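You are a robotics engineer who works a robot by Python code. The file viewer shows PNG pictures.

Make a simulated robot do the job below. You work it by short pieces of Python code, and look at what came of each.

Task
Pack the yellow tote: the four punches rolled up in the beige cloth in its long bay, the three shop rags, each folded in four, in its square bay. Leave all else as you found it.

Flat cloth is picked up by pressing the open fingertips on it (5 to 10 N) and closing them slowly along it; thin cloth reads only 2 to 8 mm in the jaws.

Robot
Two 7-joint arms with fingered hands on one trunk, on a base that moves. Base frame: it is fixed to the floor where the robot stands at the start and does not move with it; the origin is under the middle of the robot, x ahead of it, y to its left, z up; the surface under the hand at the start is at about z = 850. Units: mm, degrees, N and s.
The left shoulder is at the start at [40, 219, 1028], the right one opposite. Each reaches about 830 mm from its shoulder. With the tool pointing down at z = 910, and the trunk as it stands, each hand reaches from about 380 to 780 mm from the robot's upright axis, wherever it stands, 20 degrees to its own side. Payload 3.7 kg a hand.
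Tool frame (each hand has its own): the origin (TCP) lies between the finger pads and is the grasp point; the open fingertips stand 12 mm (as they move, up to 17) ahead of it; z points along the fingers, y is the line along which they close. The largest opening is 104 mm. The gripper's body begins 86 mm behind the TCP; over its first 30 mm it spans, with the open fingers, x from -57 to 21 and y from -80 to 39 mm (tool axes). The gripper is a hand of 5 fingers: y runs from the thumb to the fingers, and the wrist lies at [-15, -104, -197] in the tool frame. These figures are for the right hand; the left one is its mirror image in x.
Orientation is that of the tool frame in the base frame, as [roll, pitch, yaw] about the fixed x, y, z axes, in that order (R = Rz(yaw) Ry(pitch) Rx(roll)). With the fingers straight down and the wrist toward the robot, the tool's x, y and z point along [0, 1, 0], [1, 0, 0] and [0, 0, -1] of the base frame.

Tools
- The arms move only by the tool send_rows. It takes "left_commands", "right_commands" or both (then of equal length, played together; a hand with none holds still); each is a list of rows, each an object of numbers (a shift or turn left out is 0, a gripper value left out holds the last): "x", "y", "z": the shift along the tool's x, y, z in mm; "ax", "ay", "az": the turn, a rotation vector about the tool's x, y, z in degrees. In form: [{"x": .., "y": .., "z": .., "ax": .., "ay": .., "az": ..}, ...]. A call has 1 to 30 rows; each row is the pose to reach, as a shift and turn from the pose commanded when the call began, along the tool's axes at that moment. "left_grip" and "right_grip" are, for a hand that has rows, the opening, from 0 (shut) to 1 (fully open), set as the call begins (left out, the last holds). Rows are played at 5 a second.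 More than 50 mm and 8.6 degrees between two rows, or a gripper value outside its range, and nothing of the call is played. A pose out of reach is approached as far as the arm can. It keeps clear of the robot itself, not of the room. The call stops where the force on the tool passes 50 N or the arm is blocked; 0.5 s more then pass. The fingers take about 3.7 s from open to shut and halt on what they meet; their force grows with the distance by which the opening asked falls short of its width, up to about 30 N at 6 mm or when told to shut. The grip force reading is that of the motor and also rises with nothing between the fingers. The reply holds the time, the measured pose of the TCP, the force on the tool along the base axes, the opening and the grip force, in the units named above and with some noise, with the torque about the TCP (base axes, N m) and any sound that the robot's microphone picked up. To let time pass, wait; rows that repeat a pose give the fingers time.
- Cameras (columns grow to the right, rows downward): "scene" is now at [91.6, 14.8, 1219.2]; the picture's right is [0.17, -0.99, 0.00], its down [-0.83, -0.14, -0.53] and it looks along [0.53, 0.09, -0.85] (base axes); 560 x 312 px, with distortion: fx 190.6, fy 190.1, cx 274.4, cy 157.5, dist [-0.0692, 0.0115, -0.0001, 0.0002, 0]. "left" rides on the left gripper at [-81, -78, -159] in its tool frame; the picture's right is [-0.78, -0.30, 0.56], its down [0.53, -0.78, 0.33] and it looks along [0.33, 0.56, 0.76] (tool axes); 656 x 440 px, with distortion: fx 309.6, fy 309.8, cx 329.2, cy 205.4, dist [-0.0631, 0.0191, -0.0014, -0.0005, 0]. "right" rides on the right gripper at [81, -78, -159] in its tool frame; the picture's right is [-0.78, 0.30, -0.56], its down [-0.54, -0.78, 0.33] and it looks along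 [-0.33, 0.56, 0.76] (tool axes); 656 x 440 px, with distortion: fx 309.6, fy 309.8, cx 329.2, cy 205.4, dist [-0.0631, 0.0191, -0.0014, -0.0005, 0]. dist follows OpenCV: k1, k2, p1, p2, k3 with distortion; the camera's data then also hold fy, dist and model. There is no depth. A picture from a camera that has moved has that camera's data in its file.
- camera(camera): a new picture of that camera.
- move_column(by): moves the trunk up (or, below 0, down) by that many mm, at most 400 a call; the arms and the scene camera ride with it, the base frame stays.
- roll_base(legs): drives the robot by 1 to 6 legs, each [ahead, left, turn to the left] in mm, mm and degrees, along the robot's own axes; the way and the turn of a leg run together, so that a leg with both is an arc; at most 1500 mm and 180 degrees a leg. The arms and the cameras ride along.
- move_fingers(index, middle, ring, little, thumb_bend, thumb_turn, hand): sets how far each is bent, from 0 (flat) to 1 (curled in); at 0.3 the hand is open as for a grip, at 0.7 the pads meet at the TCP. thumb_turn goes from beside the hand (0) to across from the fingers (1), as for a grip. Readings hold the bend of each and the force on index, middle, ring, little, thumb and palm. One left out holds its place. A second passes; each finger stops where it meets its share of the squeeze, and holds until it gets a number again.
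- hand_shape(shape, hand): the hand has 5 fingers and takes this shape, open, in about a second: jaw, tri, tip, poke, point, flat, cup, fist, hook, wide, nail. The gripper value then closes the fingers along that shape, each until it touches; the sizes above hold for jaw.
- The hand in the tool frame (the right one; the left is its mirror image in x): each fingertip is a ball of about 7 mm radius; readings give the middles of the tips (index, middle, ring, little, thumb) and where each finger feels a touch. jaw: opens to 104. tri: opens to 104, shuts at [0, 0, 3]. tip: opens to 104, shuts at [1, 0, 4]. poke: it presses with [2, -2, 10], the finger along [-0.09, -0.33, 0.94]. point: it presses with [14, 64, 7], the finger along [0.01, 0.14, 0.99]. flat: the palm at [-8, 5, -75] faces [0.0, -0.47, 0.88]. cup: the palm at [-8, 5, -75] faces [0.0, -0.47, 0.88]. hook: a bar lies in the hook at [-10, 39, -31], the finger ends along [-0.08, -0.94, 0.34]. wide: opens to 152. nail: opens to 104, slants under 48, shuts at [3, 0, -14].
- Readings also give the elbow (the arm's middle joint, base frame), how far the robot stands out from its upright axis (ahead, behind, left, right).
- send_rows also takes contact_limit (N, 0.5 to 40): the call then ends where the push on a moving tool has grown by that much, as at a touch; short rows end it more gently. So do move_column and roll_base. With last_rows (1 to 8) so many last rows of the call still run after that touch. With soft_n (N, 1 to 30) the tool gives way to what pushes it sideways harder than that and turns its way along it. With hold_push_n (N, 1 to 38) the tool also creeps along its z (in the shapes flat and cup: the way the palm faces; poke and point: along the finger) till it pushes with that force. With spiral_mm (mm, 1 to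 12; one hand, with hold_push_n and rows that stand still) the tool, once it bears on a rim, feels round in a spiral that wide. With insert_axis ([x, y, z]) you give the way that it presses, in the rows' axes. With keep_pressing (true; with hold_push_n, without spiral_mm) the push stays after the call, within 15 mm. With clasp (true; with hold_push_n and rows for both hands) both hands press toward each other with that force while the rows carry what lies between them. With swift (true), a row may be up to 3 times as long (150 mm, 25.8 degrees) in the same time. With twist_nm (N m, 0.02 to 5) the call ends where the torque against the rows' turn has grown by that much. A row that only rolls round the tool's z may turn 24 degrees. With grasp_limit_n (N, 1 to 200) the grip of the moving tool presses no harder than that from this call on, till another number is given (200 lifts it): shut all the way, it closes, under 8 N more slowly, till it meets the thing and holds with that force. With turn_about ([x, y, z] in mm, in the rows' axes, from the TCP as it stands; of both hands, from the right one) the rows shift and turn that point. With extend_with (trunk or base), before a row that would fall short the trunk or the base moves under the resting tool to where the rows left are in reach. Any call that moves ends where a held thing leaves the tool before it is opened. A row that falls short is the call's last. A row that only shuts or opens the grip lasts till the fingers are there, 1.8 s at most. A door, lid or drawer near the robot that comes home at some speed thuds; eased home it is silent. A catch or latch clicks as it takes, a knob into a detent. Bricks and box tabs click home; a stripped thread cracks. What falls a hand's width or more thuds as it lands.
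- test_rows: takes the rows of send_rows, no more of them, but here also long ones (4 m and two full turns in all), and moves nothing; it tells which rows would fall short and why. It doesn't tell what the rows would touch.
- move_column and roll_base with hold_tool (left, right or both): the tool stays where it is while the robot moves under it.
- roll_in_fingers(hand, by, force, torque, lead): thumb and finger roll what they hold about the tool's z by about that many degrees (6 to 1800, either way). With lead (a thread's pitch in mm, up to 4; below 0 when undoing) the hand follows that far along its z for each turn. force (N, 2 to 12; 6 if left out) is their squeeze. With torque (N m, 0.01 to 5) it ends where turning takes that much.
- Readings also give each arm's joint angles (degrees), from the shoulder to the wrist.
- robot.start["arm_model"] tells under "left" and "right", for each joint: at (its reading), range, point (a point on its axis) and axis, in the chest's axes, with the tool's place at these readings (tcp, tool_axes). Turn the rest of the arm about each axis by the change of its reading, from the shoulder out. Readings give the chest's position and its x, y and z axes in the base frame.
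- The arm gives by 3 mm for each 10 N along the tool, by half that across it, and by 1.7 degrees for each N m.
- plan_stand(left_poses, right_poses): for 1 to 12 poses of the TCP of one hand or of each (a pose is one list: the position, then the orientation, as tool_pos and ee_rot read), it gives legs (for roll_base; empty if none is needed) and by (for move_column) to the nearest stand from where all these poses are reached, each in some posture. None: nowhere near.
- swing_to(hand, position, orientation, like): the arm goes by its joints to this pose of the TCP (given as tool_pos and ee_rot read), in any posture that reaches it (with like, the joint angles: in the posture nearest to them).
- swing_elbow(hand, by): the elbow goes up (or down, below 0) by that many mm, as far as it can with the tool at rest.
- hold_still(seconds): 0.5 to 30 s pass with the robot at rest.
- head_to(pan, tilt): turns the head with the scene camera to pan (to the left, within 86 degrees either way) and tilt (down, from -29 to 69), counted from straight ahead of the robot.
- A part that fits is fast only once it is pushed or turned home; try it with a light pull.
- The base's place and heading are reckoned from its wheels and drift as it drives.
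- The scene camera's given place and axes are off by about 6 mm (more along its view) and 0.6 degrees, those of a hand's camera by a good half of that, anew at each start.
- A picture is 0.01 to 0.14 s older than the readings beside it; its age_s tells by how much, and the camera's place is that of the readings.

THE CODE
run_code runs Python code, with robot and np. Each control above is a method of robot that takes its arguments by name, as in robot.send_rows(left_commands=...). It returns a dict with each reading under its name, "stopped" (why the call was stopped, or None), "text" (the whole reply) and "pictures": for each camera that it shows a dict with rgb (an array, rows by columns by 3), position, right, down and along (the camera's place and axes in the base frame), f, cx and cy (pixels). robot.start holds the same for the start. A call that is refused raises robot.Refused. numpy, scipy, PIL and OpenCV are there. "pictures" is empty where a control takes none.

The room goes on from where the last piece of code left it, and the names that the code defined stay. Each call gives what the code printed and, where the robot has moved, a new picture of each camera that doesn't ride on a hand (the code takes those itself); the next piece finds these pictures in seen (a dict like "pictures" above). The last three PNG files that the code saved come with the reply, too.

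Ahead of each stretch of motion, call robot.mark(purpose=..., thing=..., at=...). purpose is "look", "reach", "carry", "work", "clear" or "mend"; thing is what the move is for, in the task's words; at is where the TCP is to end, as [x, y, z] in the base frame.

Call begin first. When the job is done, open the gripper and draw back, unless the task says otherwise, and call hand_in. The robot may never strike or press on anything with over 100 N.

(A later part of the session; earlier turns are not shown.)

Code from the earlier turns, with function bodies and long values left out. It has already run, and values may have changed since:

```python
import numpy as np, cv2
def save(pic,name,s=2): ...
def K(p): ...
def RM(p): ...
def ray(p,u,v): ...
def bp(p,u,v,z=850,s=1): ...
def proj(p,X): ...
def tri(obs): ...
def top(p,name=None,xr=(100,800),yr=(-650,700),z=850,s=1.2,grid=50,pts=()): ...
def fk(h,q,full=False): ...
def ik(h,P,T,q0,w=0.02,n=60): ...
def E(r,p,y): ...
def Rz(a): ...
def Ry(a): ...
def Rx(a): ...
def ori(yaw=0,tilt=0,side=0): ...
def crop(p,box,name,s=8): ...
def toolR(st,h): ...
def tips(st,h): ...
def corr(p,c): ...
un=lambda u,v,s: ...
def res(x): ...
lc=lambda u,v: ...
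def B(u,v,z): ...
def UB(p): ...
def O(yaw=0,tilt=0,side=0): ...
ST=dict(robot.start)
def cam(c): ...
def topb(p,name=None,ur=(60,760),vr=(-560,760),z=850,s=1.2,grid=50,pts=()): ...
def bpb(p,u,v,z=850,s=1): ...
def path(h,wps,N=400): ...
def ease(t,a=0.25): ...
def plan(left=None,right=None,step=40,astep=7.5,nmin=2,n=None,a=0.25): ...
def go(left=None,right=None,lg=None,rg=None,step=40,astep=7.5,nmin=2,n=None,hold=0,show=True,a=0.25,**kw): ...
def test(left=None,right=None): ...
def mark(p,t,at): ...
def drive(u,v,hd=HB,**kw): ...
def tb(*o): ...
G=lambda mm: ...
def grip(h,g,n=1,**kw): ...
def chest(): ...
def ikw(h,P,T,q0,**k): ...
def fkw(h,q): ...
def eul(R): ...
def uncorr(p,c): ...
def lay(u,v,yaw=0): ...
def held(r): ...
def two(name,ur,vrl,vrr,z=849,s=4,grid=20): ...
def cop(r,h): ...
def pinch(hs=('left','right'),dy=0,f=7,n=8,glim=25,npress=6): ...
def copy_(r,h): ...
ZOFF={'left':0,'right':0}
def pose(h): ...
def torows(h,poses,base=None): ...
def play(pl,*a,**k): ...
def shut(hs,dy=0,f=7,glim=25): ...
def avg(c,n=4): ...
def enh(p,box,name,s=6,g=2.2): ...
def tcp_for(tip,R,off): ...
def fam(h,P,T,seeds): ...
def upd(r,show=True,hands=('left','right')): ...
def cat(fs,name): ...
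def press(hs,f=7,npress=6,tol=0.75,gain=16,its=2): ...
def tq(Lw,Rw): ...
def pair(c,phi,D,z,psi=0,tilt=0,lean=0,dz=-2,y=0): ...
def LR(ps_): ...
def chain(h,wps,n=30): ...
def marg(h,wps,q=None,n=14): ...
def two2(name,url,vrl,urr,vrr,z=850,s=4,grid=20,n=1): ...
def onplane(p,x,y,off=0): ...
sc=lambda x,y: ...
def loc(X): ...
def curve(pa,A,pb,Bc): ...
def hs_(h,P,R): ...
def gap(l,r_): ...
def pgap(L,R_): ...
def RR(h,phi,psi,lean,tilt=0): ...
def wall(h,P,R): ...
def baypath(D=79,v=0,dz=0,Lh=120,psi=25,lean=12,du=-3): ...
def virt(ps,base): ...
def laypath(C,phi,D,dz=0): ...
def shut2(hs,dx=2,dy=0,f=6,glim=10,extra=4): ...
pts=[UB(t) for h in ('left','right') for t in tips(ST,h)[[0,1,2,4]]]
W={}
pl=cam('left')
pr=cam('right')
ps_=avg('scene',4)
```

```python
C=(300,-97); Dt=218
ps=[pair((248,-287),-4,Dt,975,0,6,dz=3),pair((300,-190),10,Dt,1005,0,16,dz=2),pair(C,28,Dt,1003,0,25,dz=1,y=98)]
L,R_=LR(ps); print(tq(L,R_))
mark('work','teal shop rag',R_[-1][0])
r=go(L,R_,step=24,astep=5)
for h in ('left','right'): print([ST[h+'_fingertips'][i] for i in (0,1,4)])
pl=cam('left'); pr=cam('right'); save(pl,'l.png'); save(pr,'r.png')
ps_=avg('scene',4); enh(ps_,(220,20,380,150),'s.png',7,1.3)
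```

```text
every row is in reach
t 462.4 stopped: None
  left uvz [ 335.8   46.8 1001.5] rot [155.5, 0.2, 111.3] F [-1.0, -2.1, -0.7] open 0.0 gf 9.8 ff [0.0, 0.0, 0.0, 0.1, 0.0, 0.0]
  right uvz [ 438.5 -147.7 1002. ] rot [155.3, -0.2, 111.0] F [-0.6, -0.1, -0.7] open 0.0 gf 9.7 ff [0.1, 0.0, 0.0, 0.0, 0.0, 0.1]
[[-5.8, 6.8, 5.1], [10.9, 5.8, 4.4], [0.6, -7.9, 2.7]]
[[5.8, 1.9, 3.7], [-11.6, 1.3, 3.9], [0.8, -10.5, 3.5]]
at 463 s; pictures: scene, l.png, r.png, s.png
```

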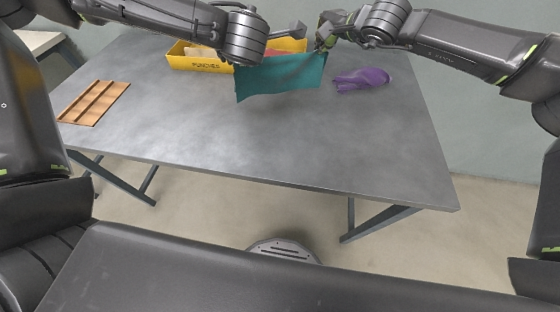

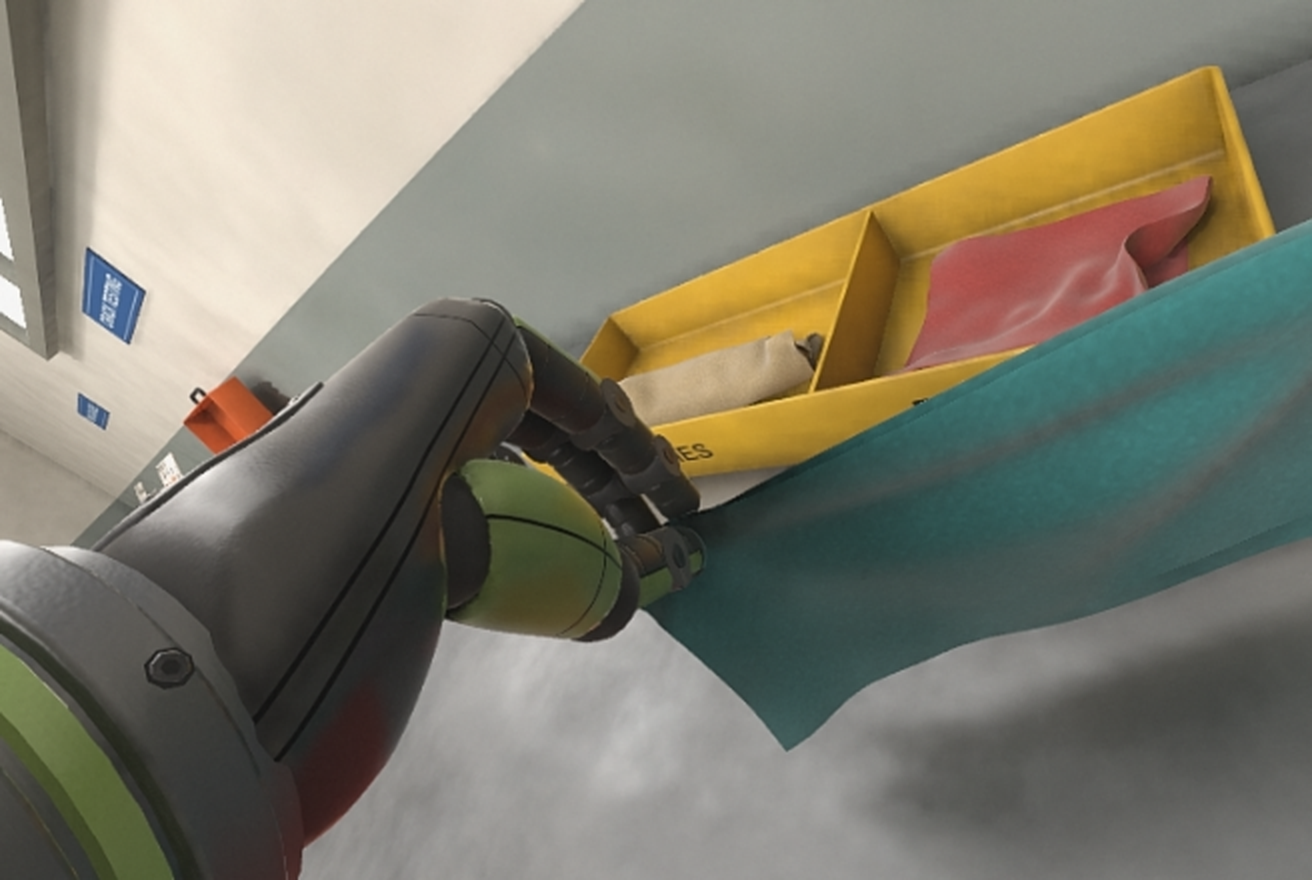

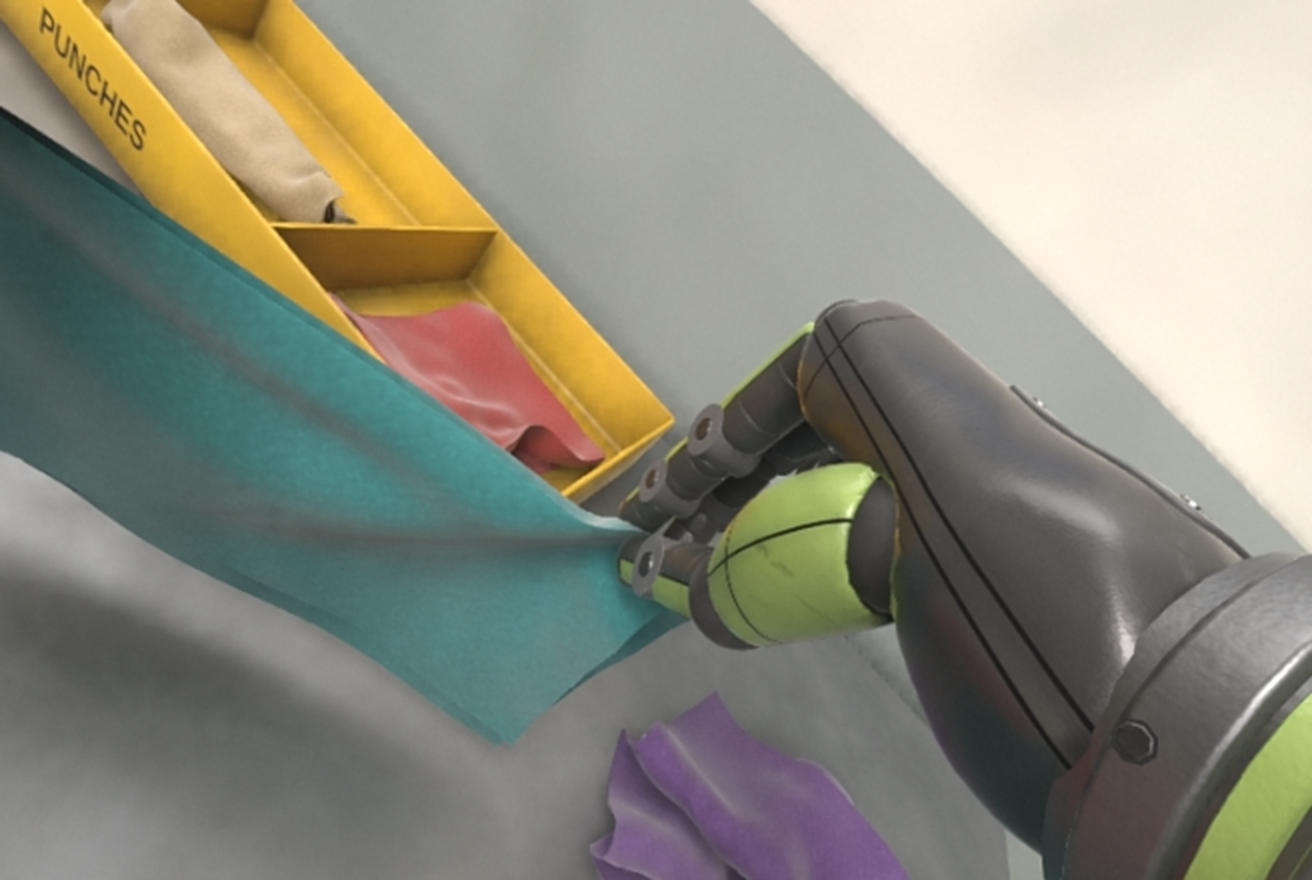

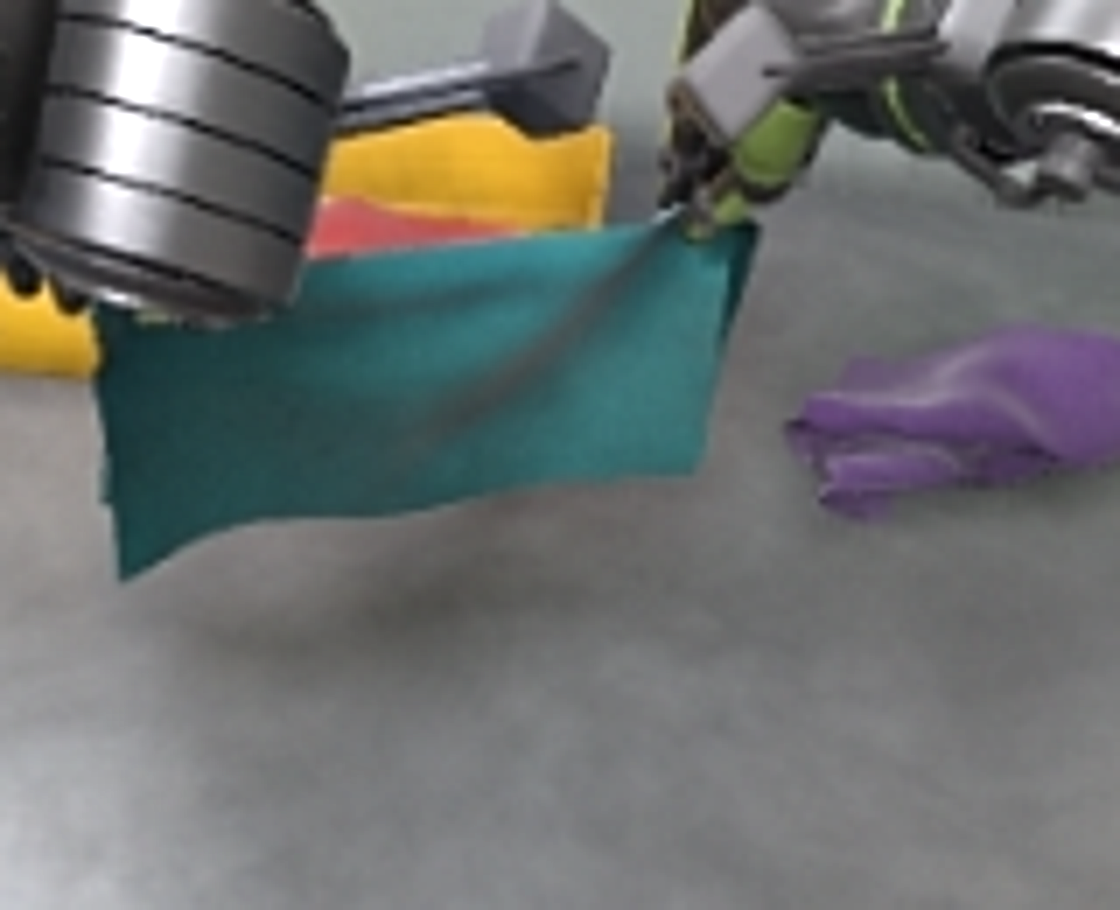

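```python
def sp(x,y,box=(220,20),s=7): return (ps_,box[0]+x/s-0.5,box[1]+y/s-0.5,1)
def rel(X,Cc,phi):
    a=np.radians(phi); d=np.array(X[:2])-Cc; return round(d@[np.cos(a),np.sin(a)],1),round(d@[-np.sin(a),np.cos(a)],1),X[2]
for nm,a,b in (('NL',(pl,787,750,2),sp(122,582)),('NR',(pr,505,743,2),sp(697,470))):
    X,e=tb(a,b); print(nm,X,e,rel(X,np.array(C),28))
```

```text
NL [307.4  70.5 883.2] [2.9, 2.9] (np.float64(85.2), np.float64(144.4), np.float64(883.2))
NR [ 438.2 -173.1  872.1] [0.9, 0.9] (np.float64(86.3), np.float64(-132.1), np.float64(872.1))
at 463 s; pictures: none, as the robot has not moved
```

```python
Dt=217
ps=[pair(C,28,Dt,z,0,25,dz=dz,y=y) for y,z,dz in ((90,976,6),(66,966,7),(36,957,7),(6,945,7))]
L,R_=LR(ps)
mark('work','teal shop rag',pair(C,28,Dt,872,0,25,y=-78)[1][0])
r=go(L,R_,step=9,astep=4,a=0.12)
pl=cam('left'); pr=cam('right'); save(pl,'l.png'); save(pr,'r.png')
ps_=avg('scene',4); enh(ps_,(220,40,380,170),'s.png',7,1.3)
```

```text
t 467.1 stopped: None
  left uvz [2.539e+02 9.000e-01 9.454e+02] rot [155.1, -0.2, 111.4] F [-1.3, -1.1, -0.6] open 0.0 gf 9.6 ff [0.1, 0.0, 0.0, 0.0, 0.0, 0.0]
  right uvz [ 356.  -190.2  952.3] rot [154.8, 0.0, 111.4] F [-0.1, -0.8, -0.9] open 0.0 gf 9.6 ff [0.0, 0.1, 0.0, 0.0, 0.0, 0.0]
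at 467 s; pictures: scene, l.png, r.png, s.png
```

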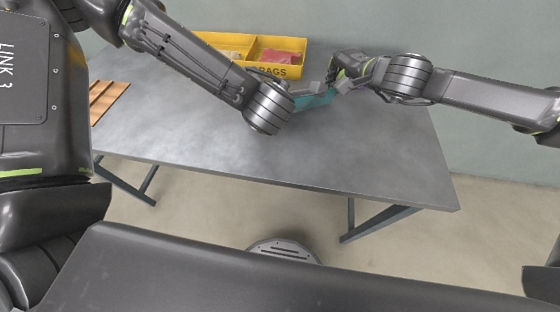

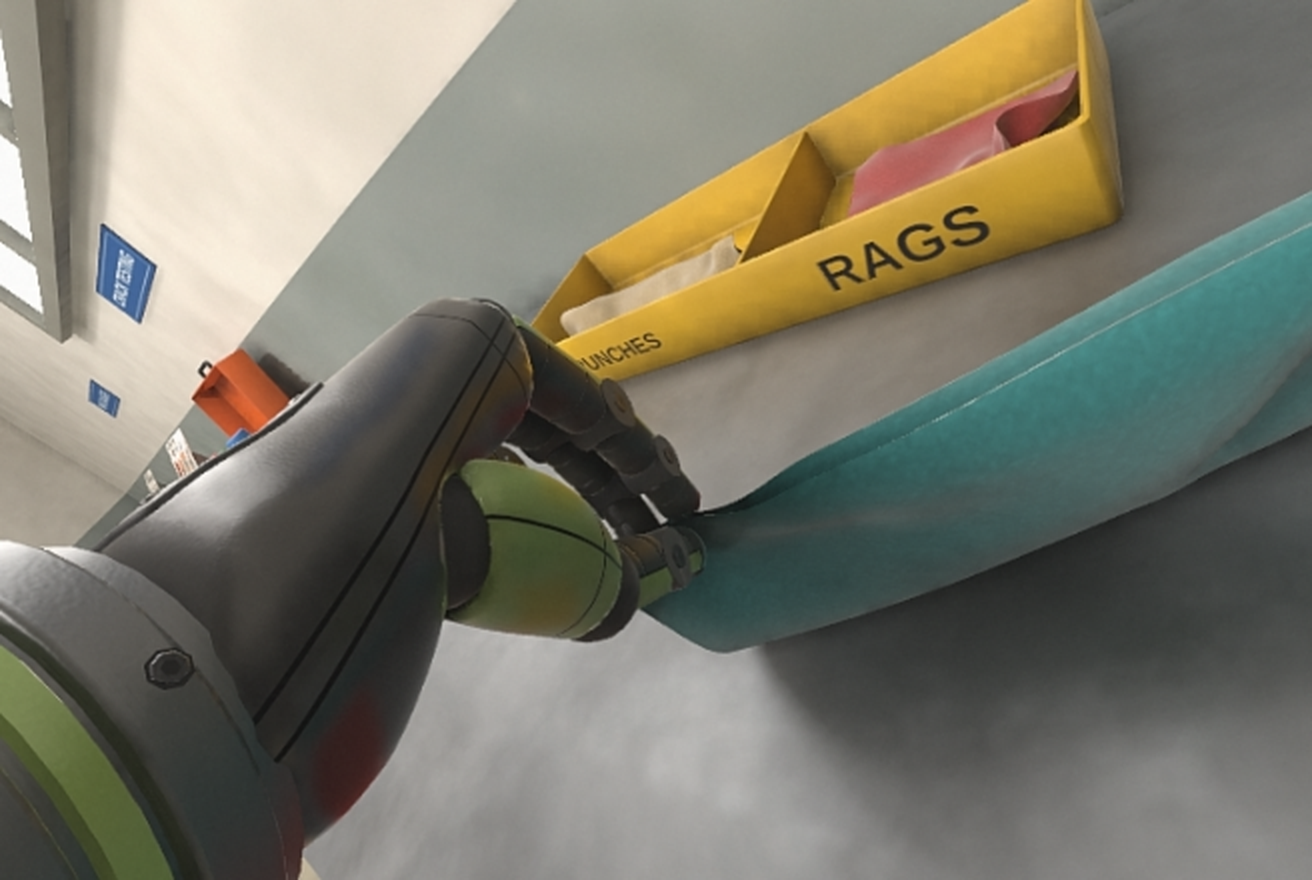

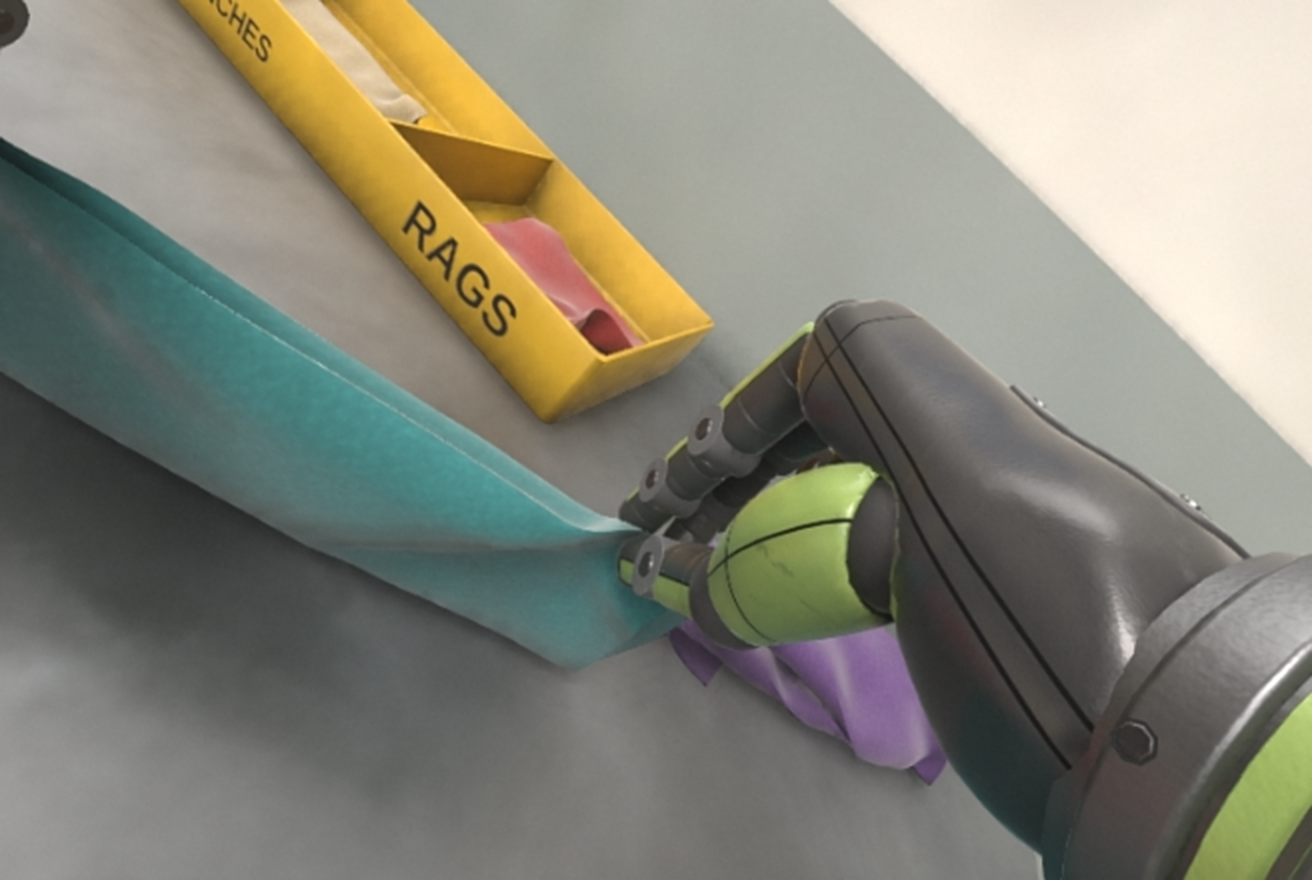

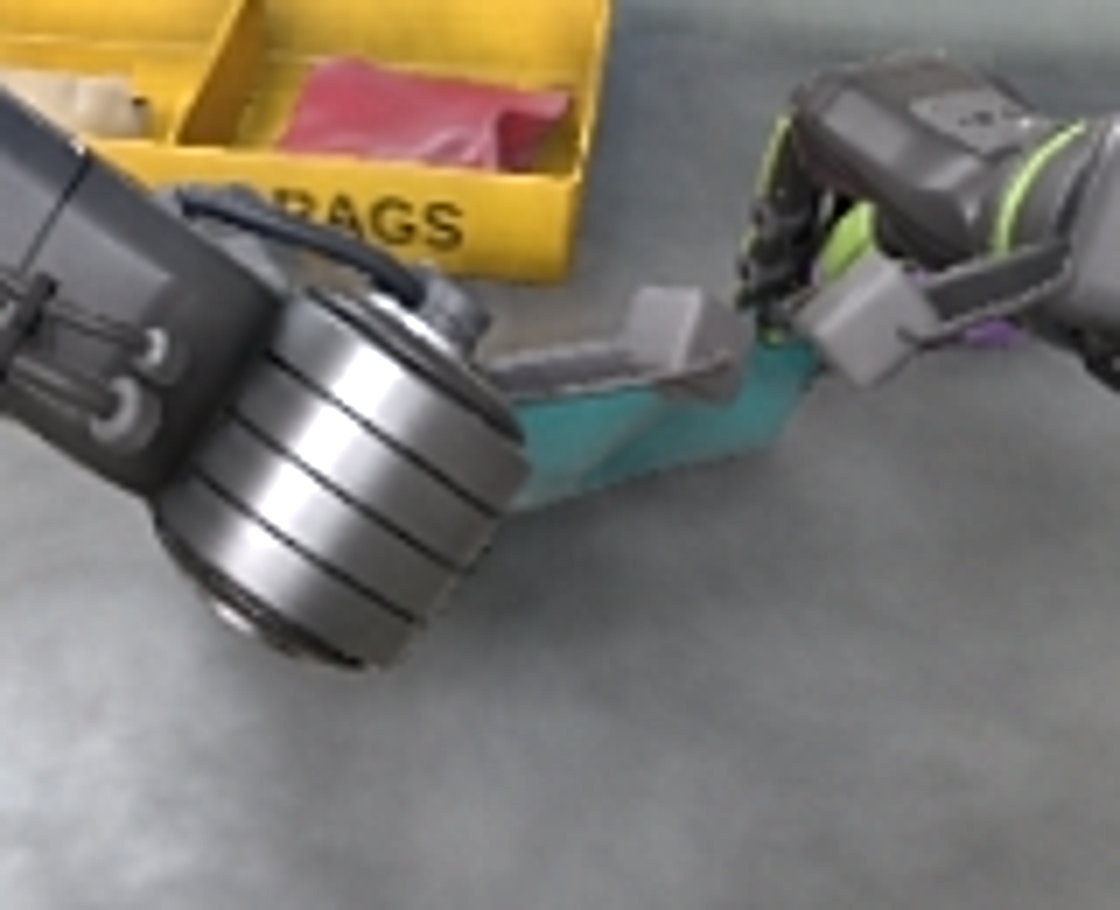

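```python
Dt=218.5
ps=[pair(C,28,Dt,z,0,t,dz=dz,y=y) for y,z,dz,t in ((-38,908,4,27),(-76,872,1,30))]
L,R_=LR(ps)
r=go(L,R_,step=11,astep=4,a=0.2)
pl=cam('left'); pr=cam('right'); save(pl,'l.png'); save(pr,'r.png')
```

```text
t 471.2 stopped: None
  left uvz [181.8 -35.8 871.6] rot [149.6, -0.1, 111.3] F [-1.4, -1.3, -0.4] open 0.0 gf 10.0 ff [0.1, 0.0, 0.0, 0.1, 0.1, 0.0]
  right uvz [ 284.3 -229.4  873. ] rot [150.2, 0.1, 111.1] F [0.3, -1.0, -0.9] open 0.0 gf 9.7 ff [0.0, 0.0, 0.1, 0.0, 0.1, 0.0]
at 471 s; pictures: scene, l.png, r.png
```

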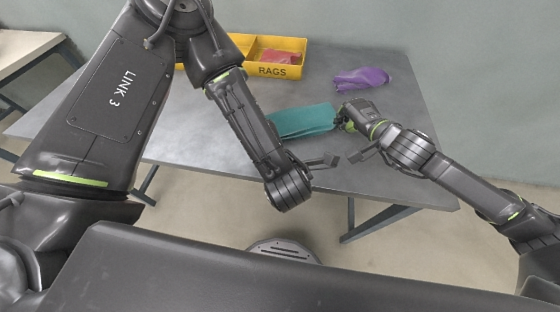

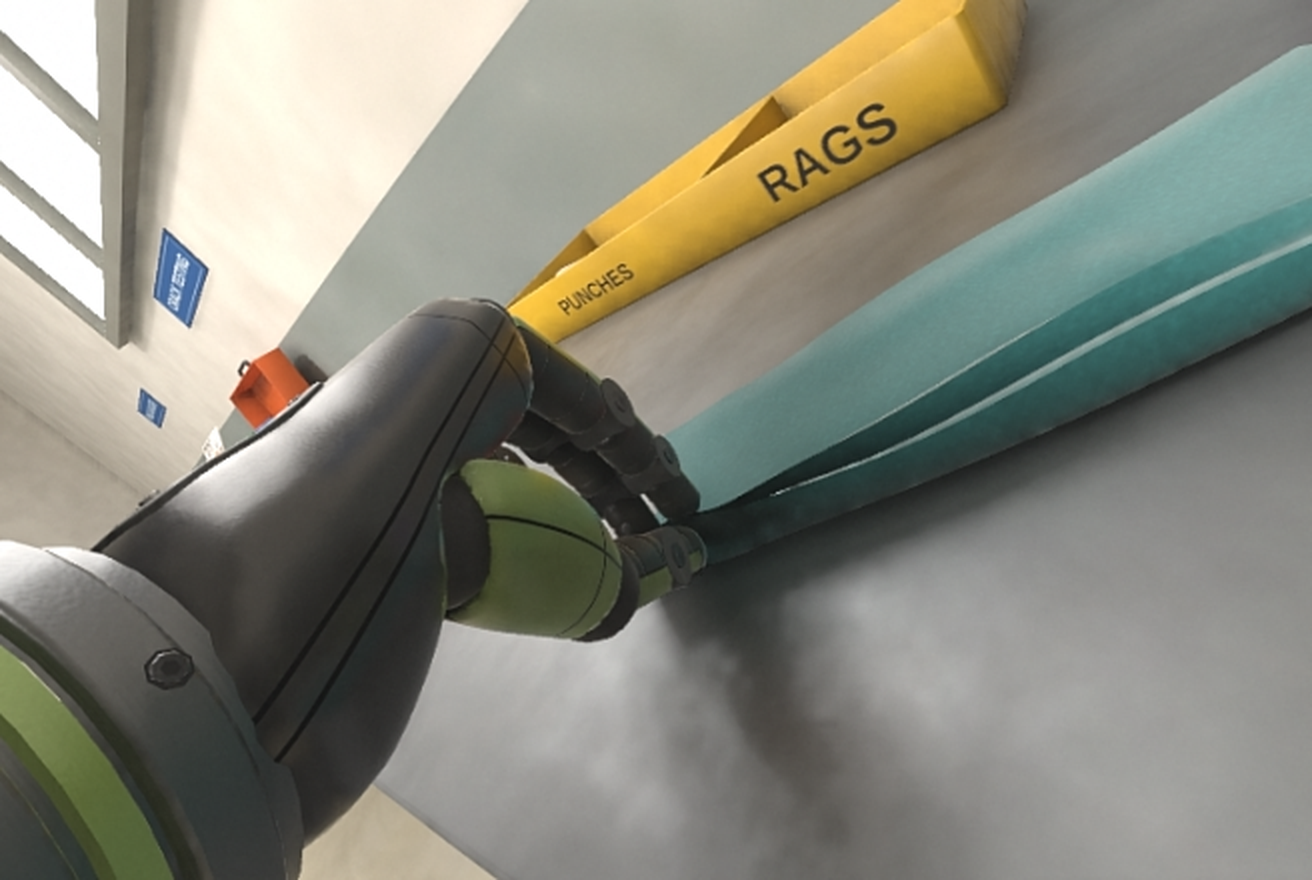

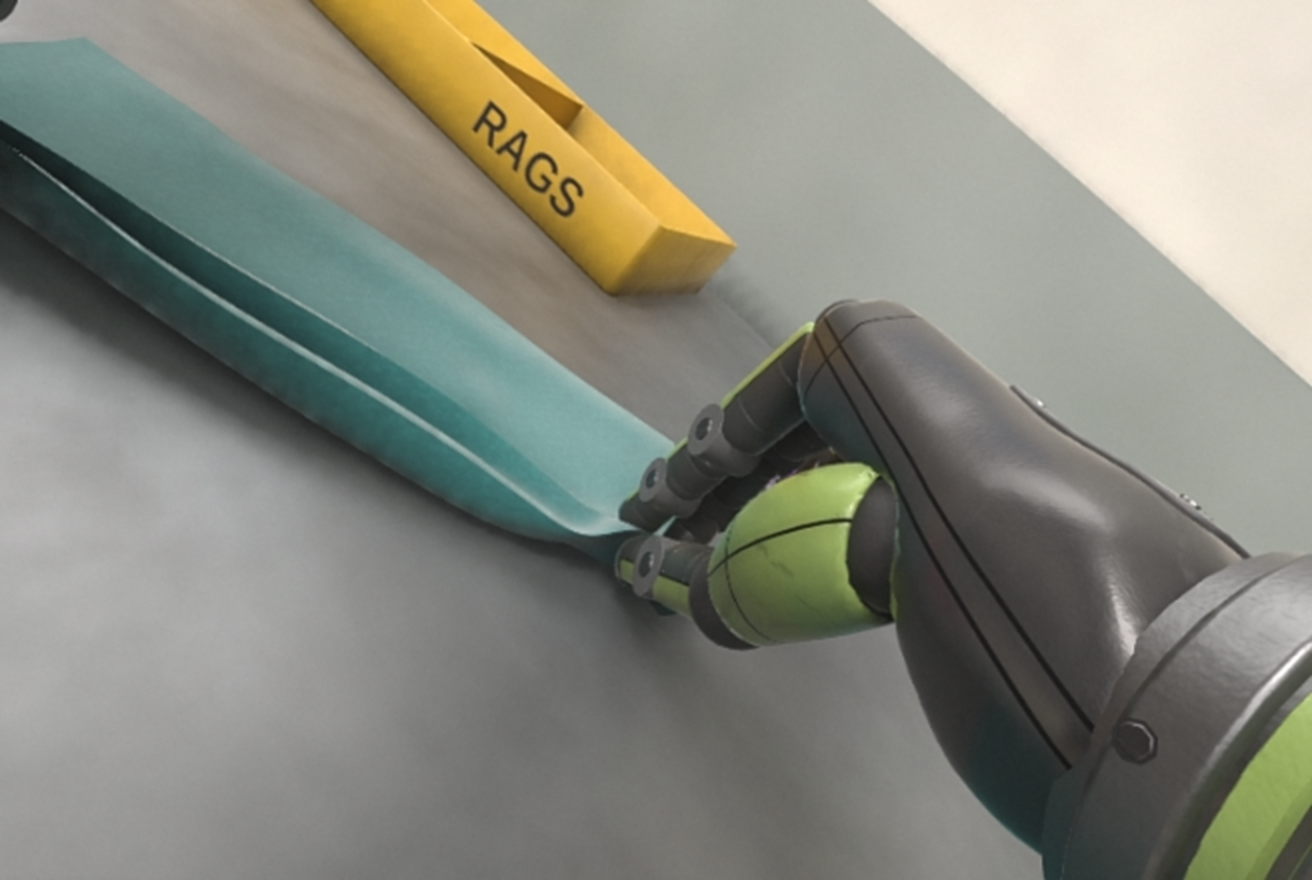

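```python
ps=[pair(C,28,Dt,z,0,t,dz=dz,y=y) for y,z,dz,t in ((-82,871,1,29),(-94,873,1,26),(-106,882,1,22))]
L,R_=LR(ps)
mark('clear','teal shop rag',R_[-1][0])
r=go(L,R_,lg=G(26),rg=G(26),n=9)
pl=cam('left'); pr=cam('right'); save(pl,'l.png'); save(pr,'r.png')
```

```text
t 473.2 stopped: None
  left uvz [155.1 -50.  881.4] rot [158.3, 0.3, 111.4] F [-1.1, -0.9, -0.6] open 26.9 gf 0.0 ff [0.0, 0.1, 0.0, 0.0, 0.0, 0.0]
  right uvz [ 258.3 -243.4  883.2] rot [157.6, 0.1, 111.5] F [0.0, -0.6, -0.6] open 27.7 gf 0.1 ff [0.1, 0.0, 0.0, 0.1, 0.0, 0.0]
at 473 s; pictures: scene, l.png, r.png
```

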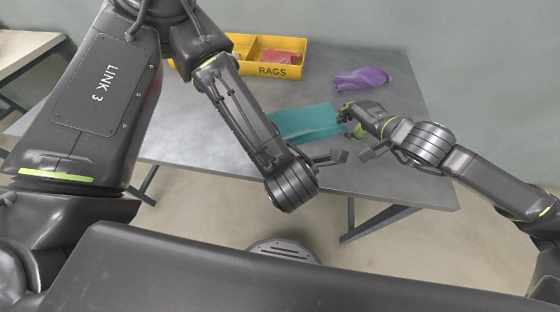

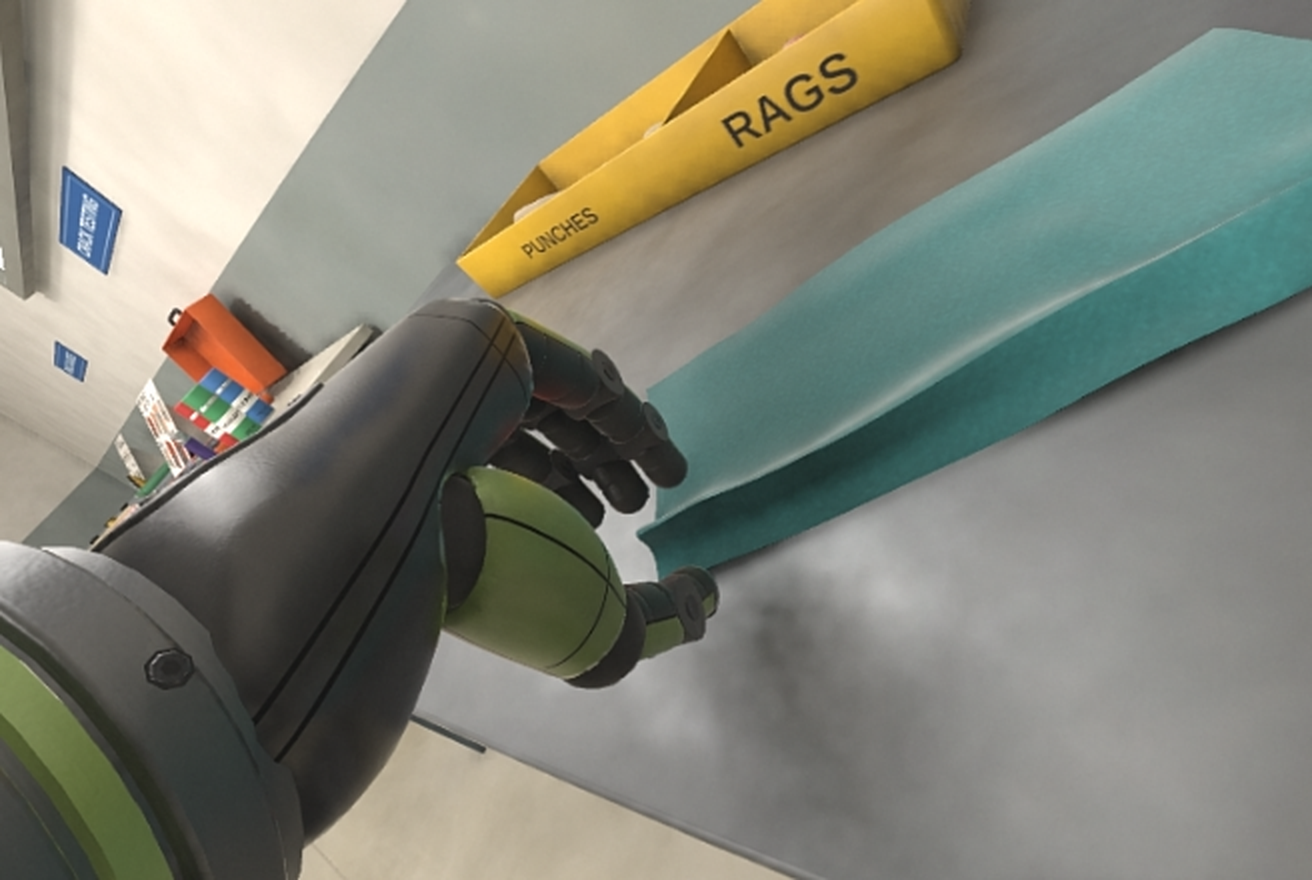

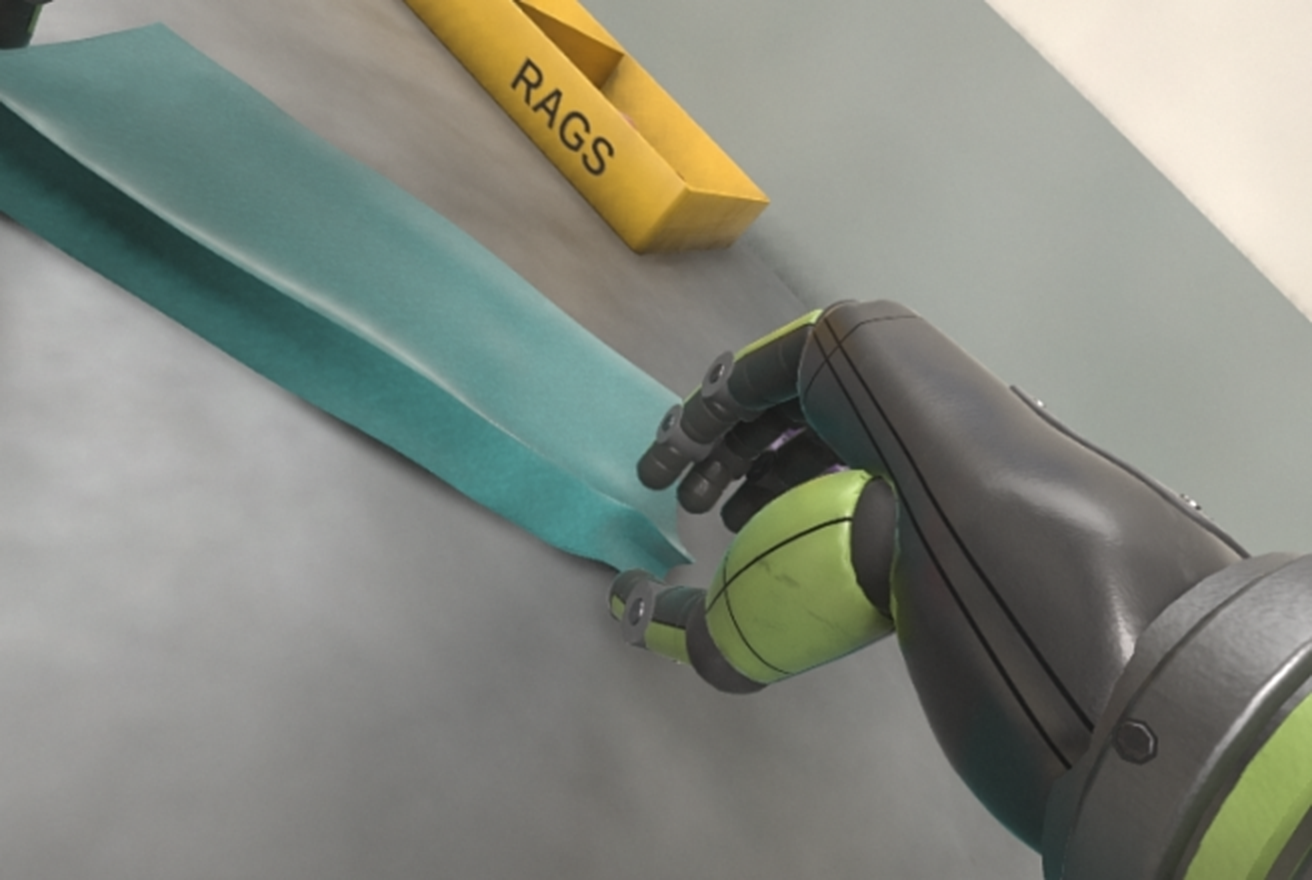

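```python
ps=[pair((215,-140),24,215,925,0,14,2,dz=0),pair((235,-110),-15,170,975,6,0,8,dz=0)]
L,R_=LR(ps); print(pgap(L,R_),tq(L,R_))
mark('reach','teal shop rag',pair((275,-110),-62,82,863)[1][0])
r=go(L,R_,lg=G(50),rg=G(50),step=25,astep=6)
pl=avg('left',3); pr=avg('right',3)
topb(pl,'tl.png',ur=(110,440),vr=(-300,80),z=850,s=3,grid=20); topb(pr,'tr.png',ur=(110,440),vr=(-300,80),z=850,s=3,grid=20)
ps_=avg('scene',4); topb(ps_,'s.png',ur=(110,440),vr=(-300,80),z=851,s=2.5,grid=20)
```

```text
(4.0, 0, 0) every row is in reach
t 477.9 stopped: None
  left uvz [257.4 -28.7 975.1] rot [179.9, 7.9, 62.4] F [-0.1, 0.2, -0.4] open 49.0 gf 0.0 ff [0.1, 0.1, 0.0, 0.0, 0.0, 0.0]
  right uvz [ 213.6 -192.   975. ] rot [-179.9, -7.9, 74.5] F [-0.1, -0.7, 0.1] open 49.3 gf 0.1 ff [0.1, 0.0, 0.1, 0.1, 0.0, 0.1]
at 478 s; pictures: scene, tl.png, tr.png, s.png
```

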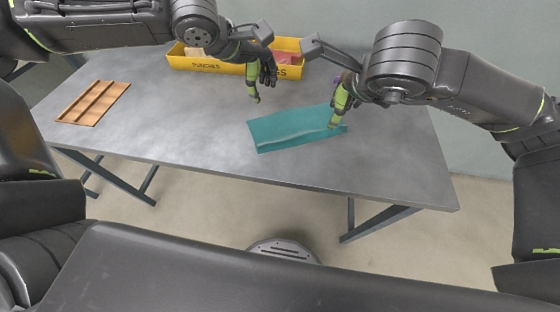

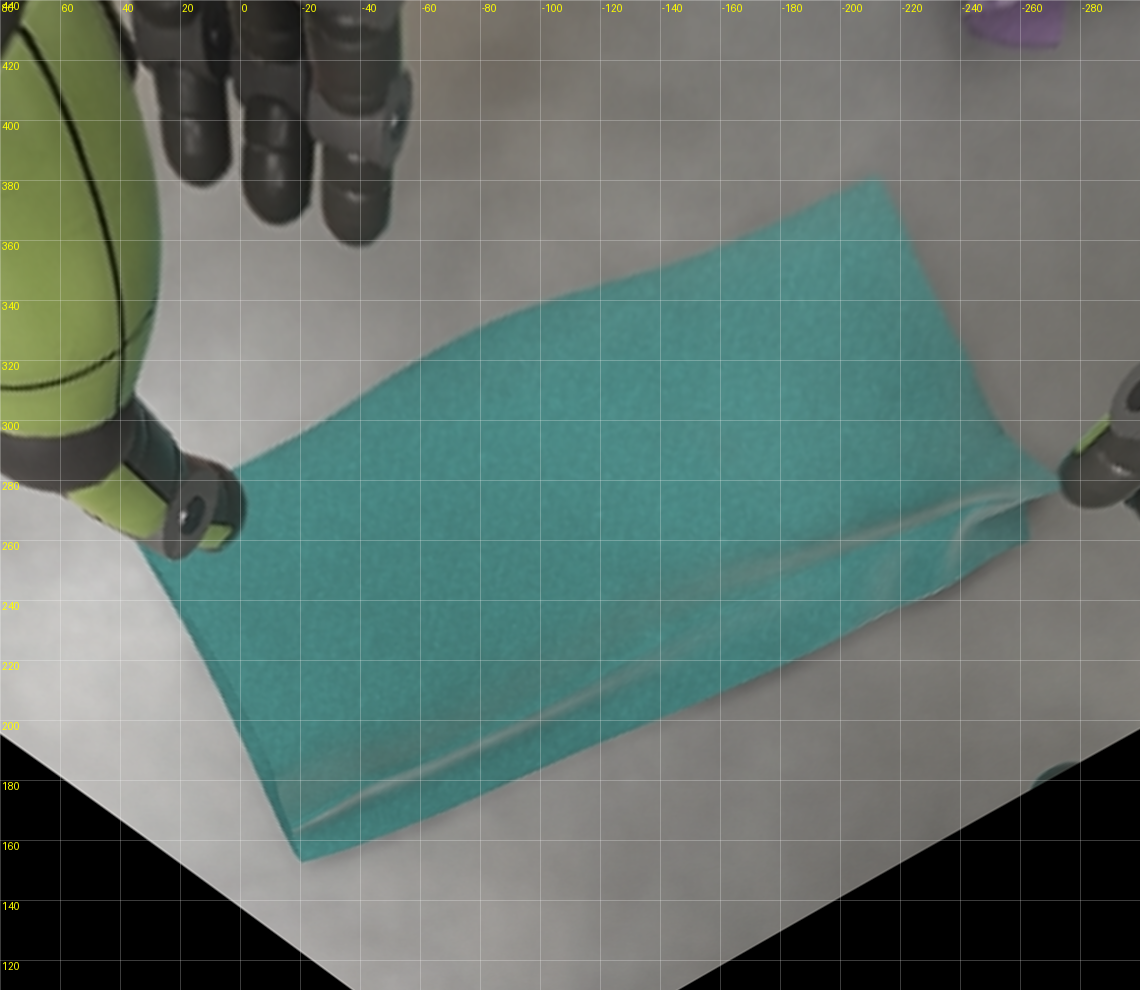

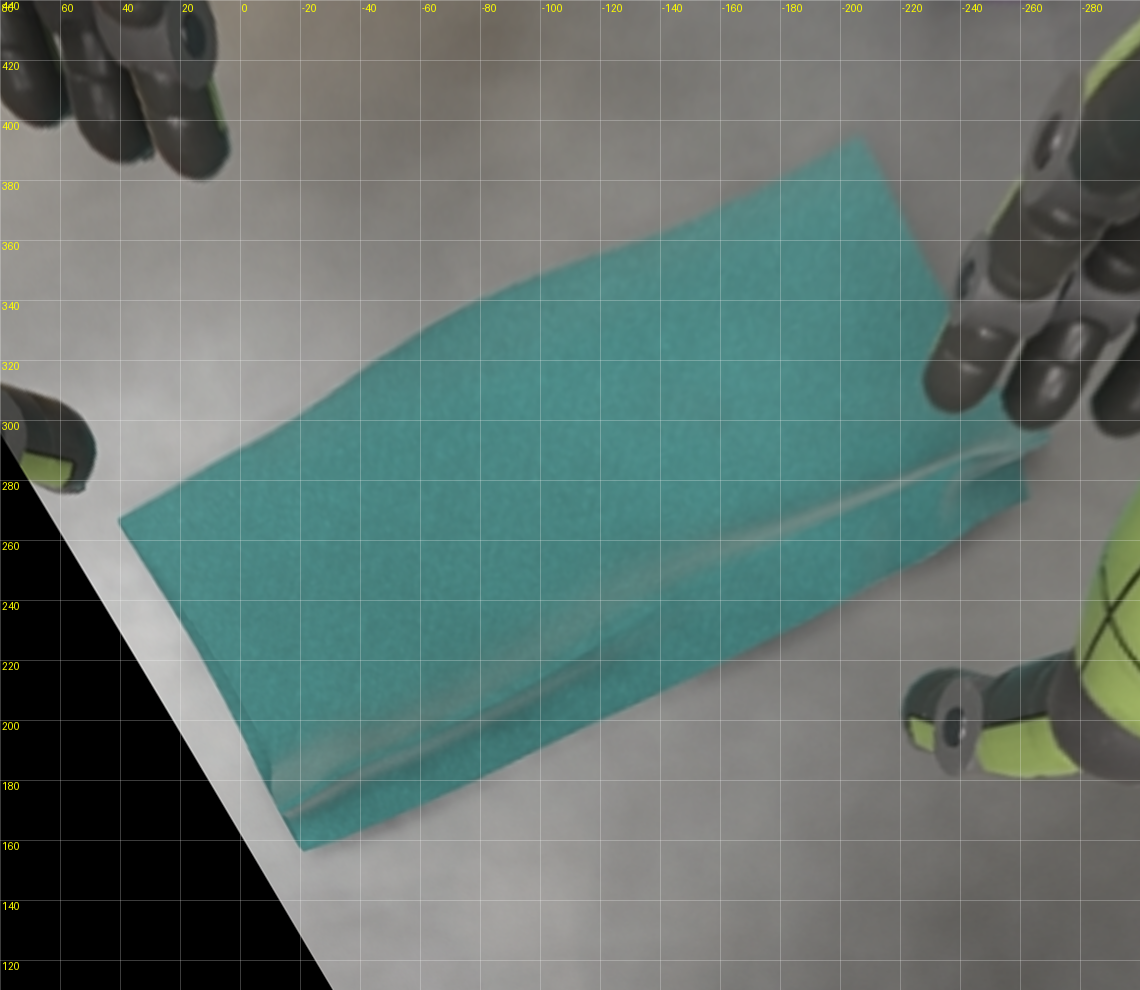

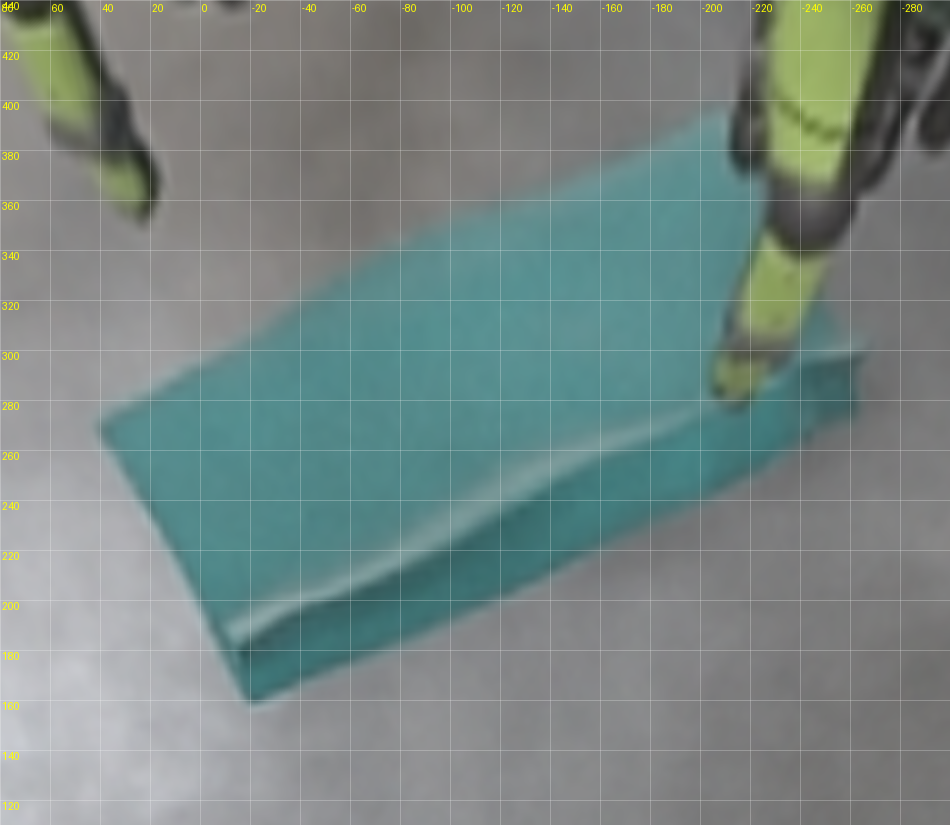

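```python
def fold2pose(rc,phi,z,D=81,psi=16,lean=14,ax=-3.3,dt=3.6):
    a=np.radians(phi); et=np.array([np.cos(a),np.sin(a)]); es=np.array([-np.sin(a),np.cos(a)])
    lc_=np.array(rc)+D*es+dt*et
    return (B(lc_[0],lc_[1],z-0.5),RR('left',phi,psi,lean)@Rx(ax)),(B(rc[0],rc[1],z),RR('right',phi,psi,lean)@Rx(ax))
rc=(237.7,-130.3)
ps=[pair((260,-110),-44,115,935,12,-1,12,dz=0),fold2pose(rc,-63.3,885)]
L,R_=LR(ps); print(pgap(L,R_),tq(L,R_),gap(*ps[-1]))
```

```text
(5.6, 0, 0) every row is in reach (6.1, 0, 0)
at 478 s; pictures: scene
```

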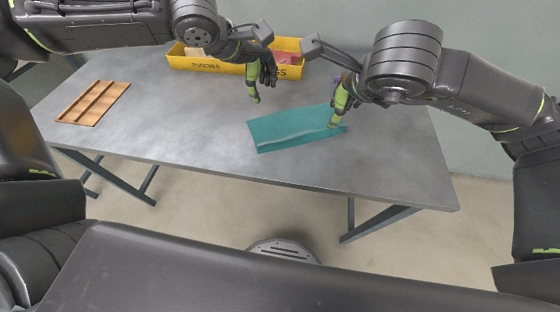

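```python
r=go(L,R_,step=25,astep=6)
pl=avg('left',2); pr=avg('right',2)
pts=[UB(t) for h in ('left','right') for t in tips(ST,h)]
topb(pl,'tl.png',ur=(130,420),vr=(-290,70),z=850,s=3,grid=20,pts=pts[:5]); topb(pr,'tr.png',ur=(130,420),vr=(-290,70),z=850,s=3,grid=20,pts=pts[5:])
```

```text
t 481.0 stopped: None
  left uvz [311.4 -96.8 884.5] rot [176.8, 14.1, 3.8] F [0.5, 0.2, -0.3] open 49.0 gf 0.1 ff [0.1, 0.0, 0.1, 0.1, 0.0, 0.0]
  right uvz [ 237.6 -130.8  884.2] rot [176.6, -13.7, 35.8] F [-0.3, -0.6, -0.5] open 49.3 gf 0.0 ff [0.1, 0.0, 0.0, 0.0, 0.0, 0.0]
at 481 s; pictures: scene, tl.png, tr.png
```

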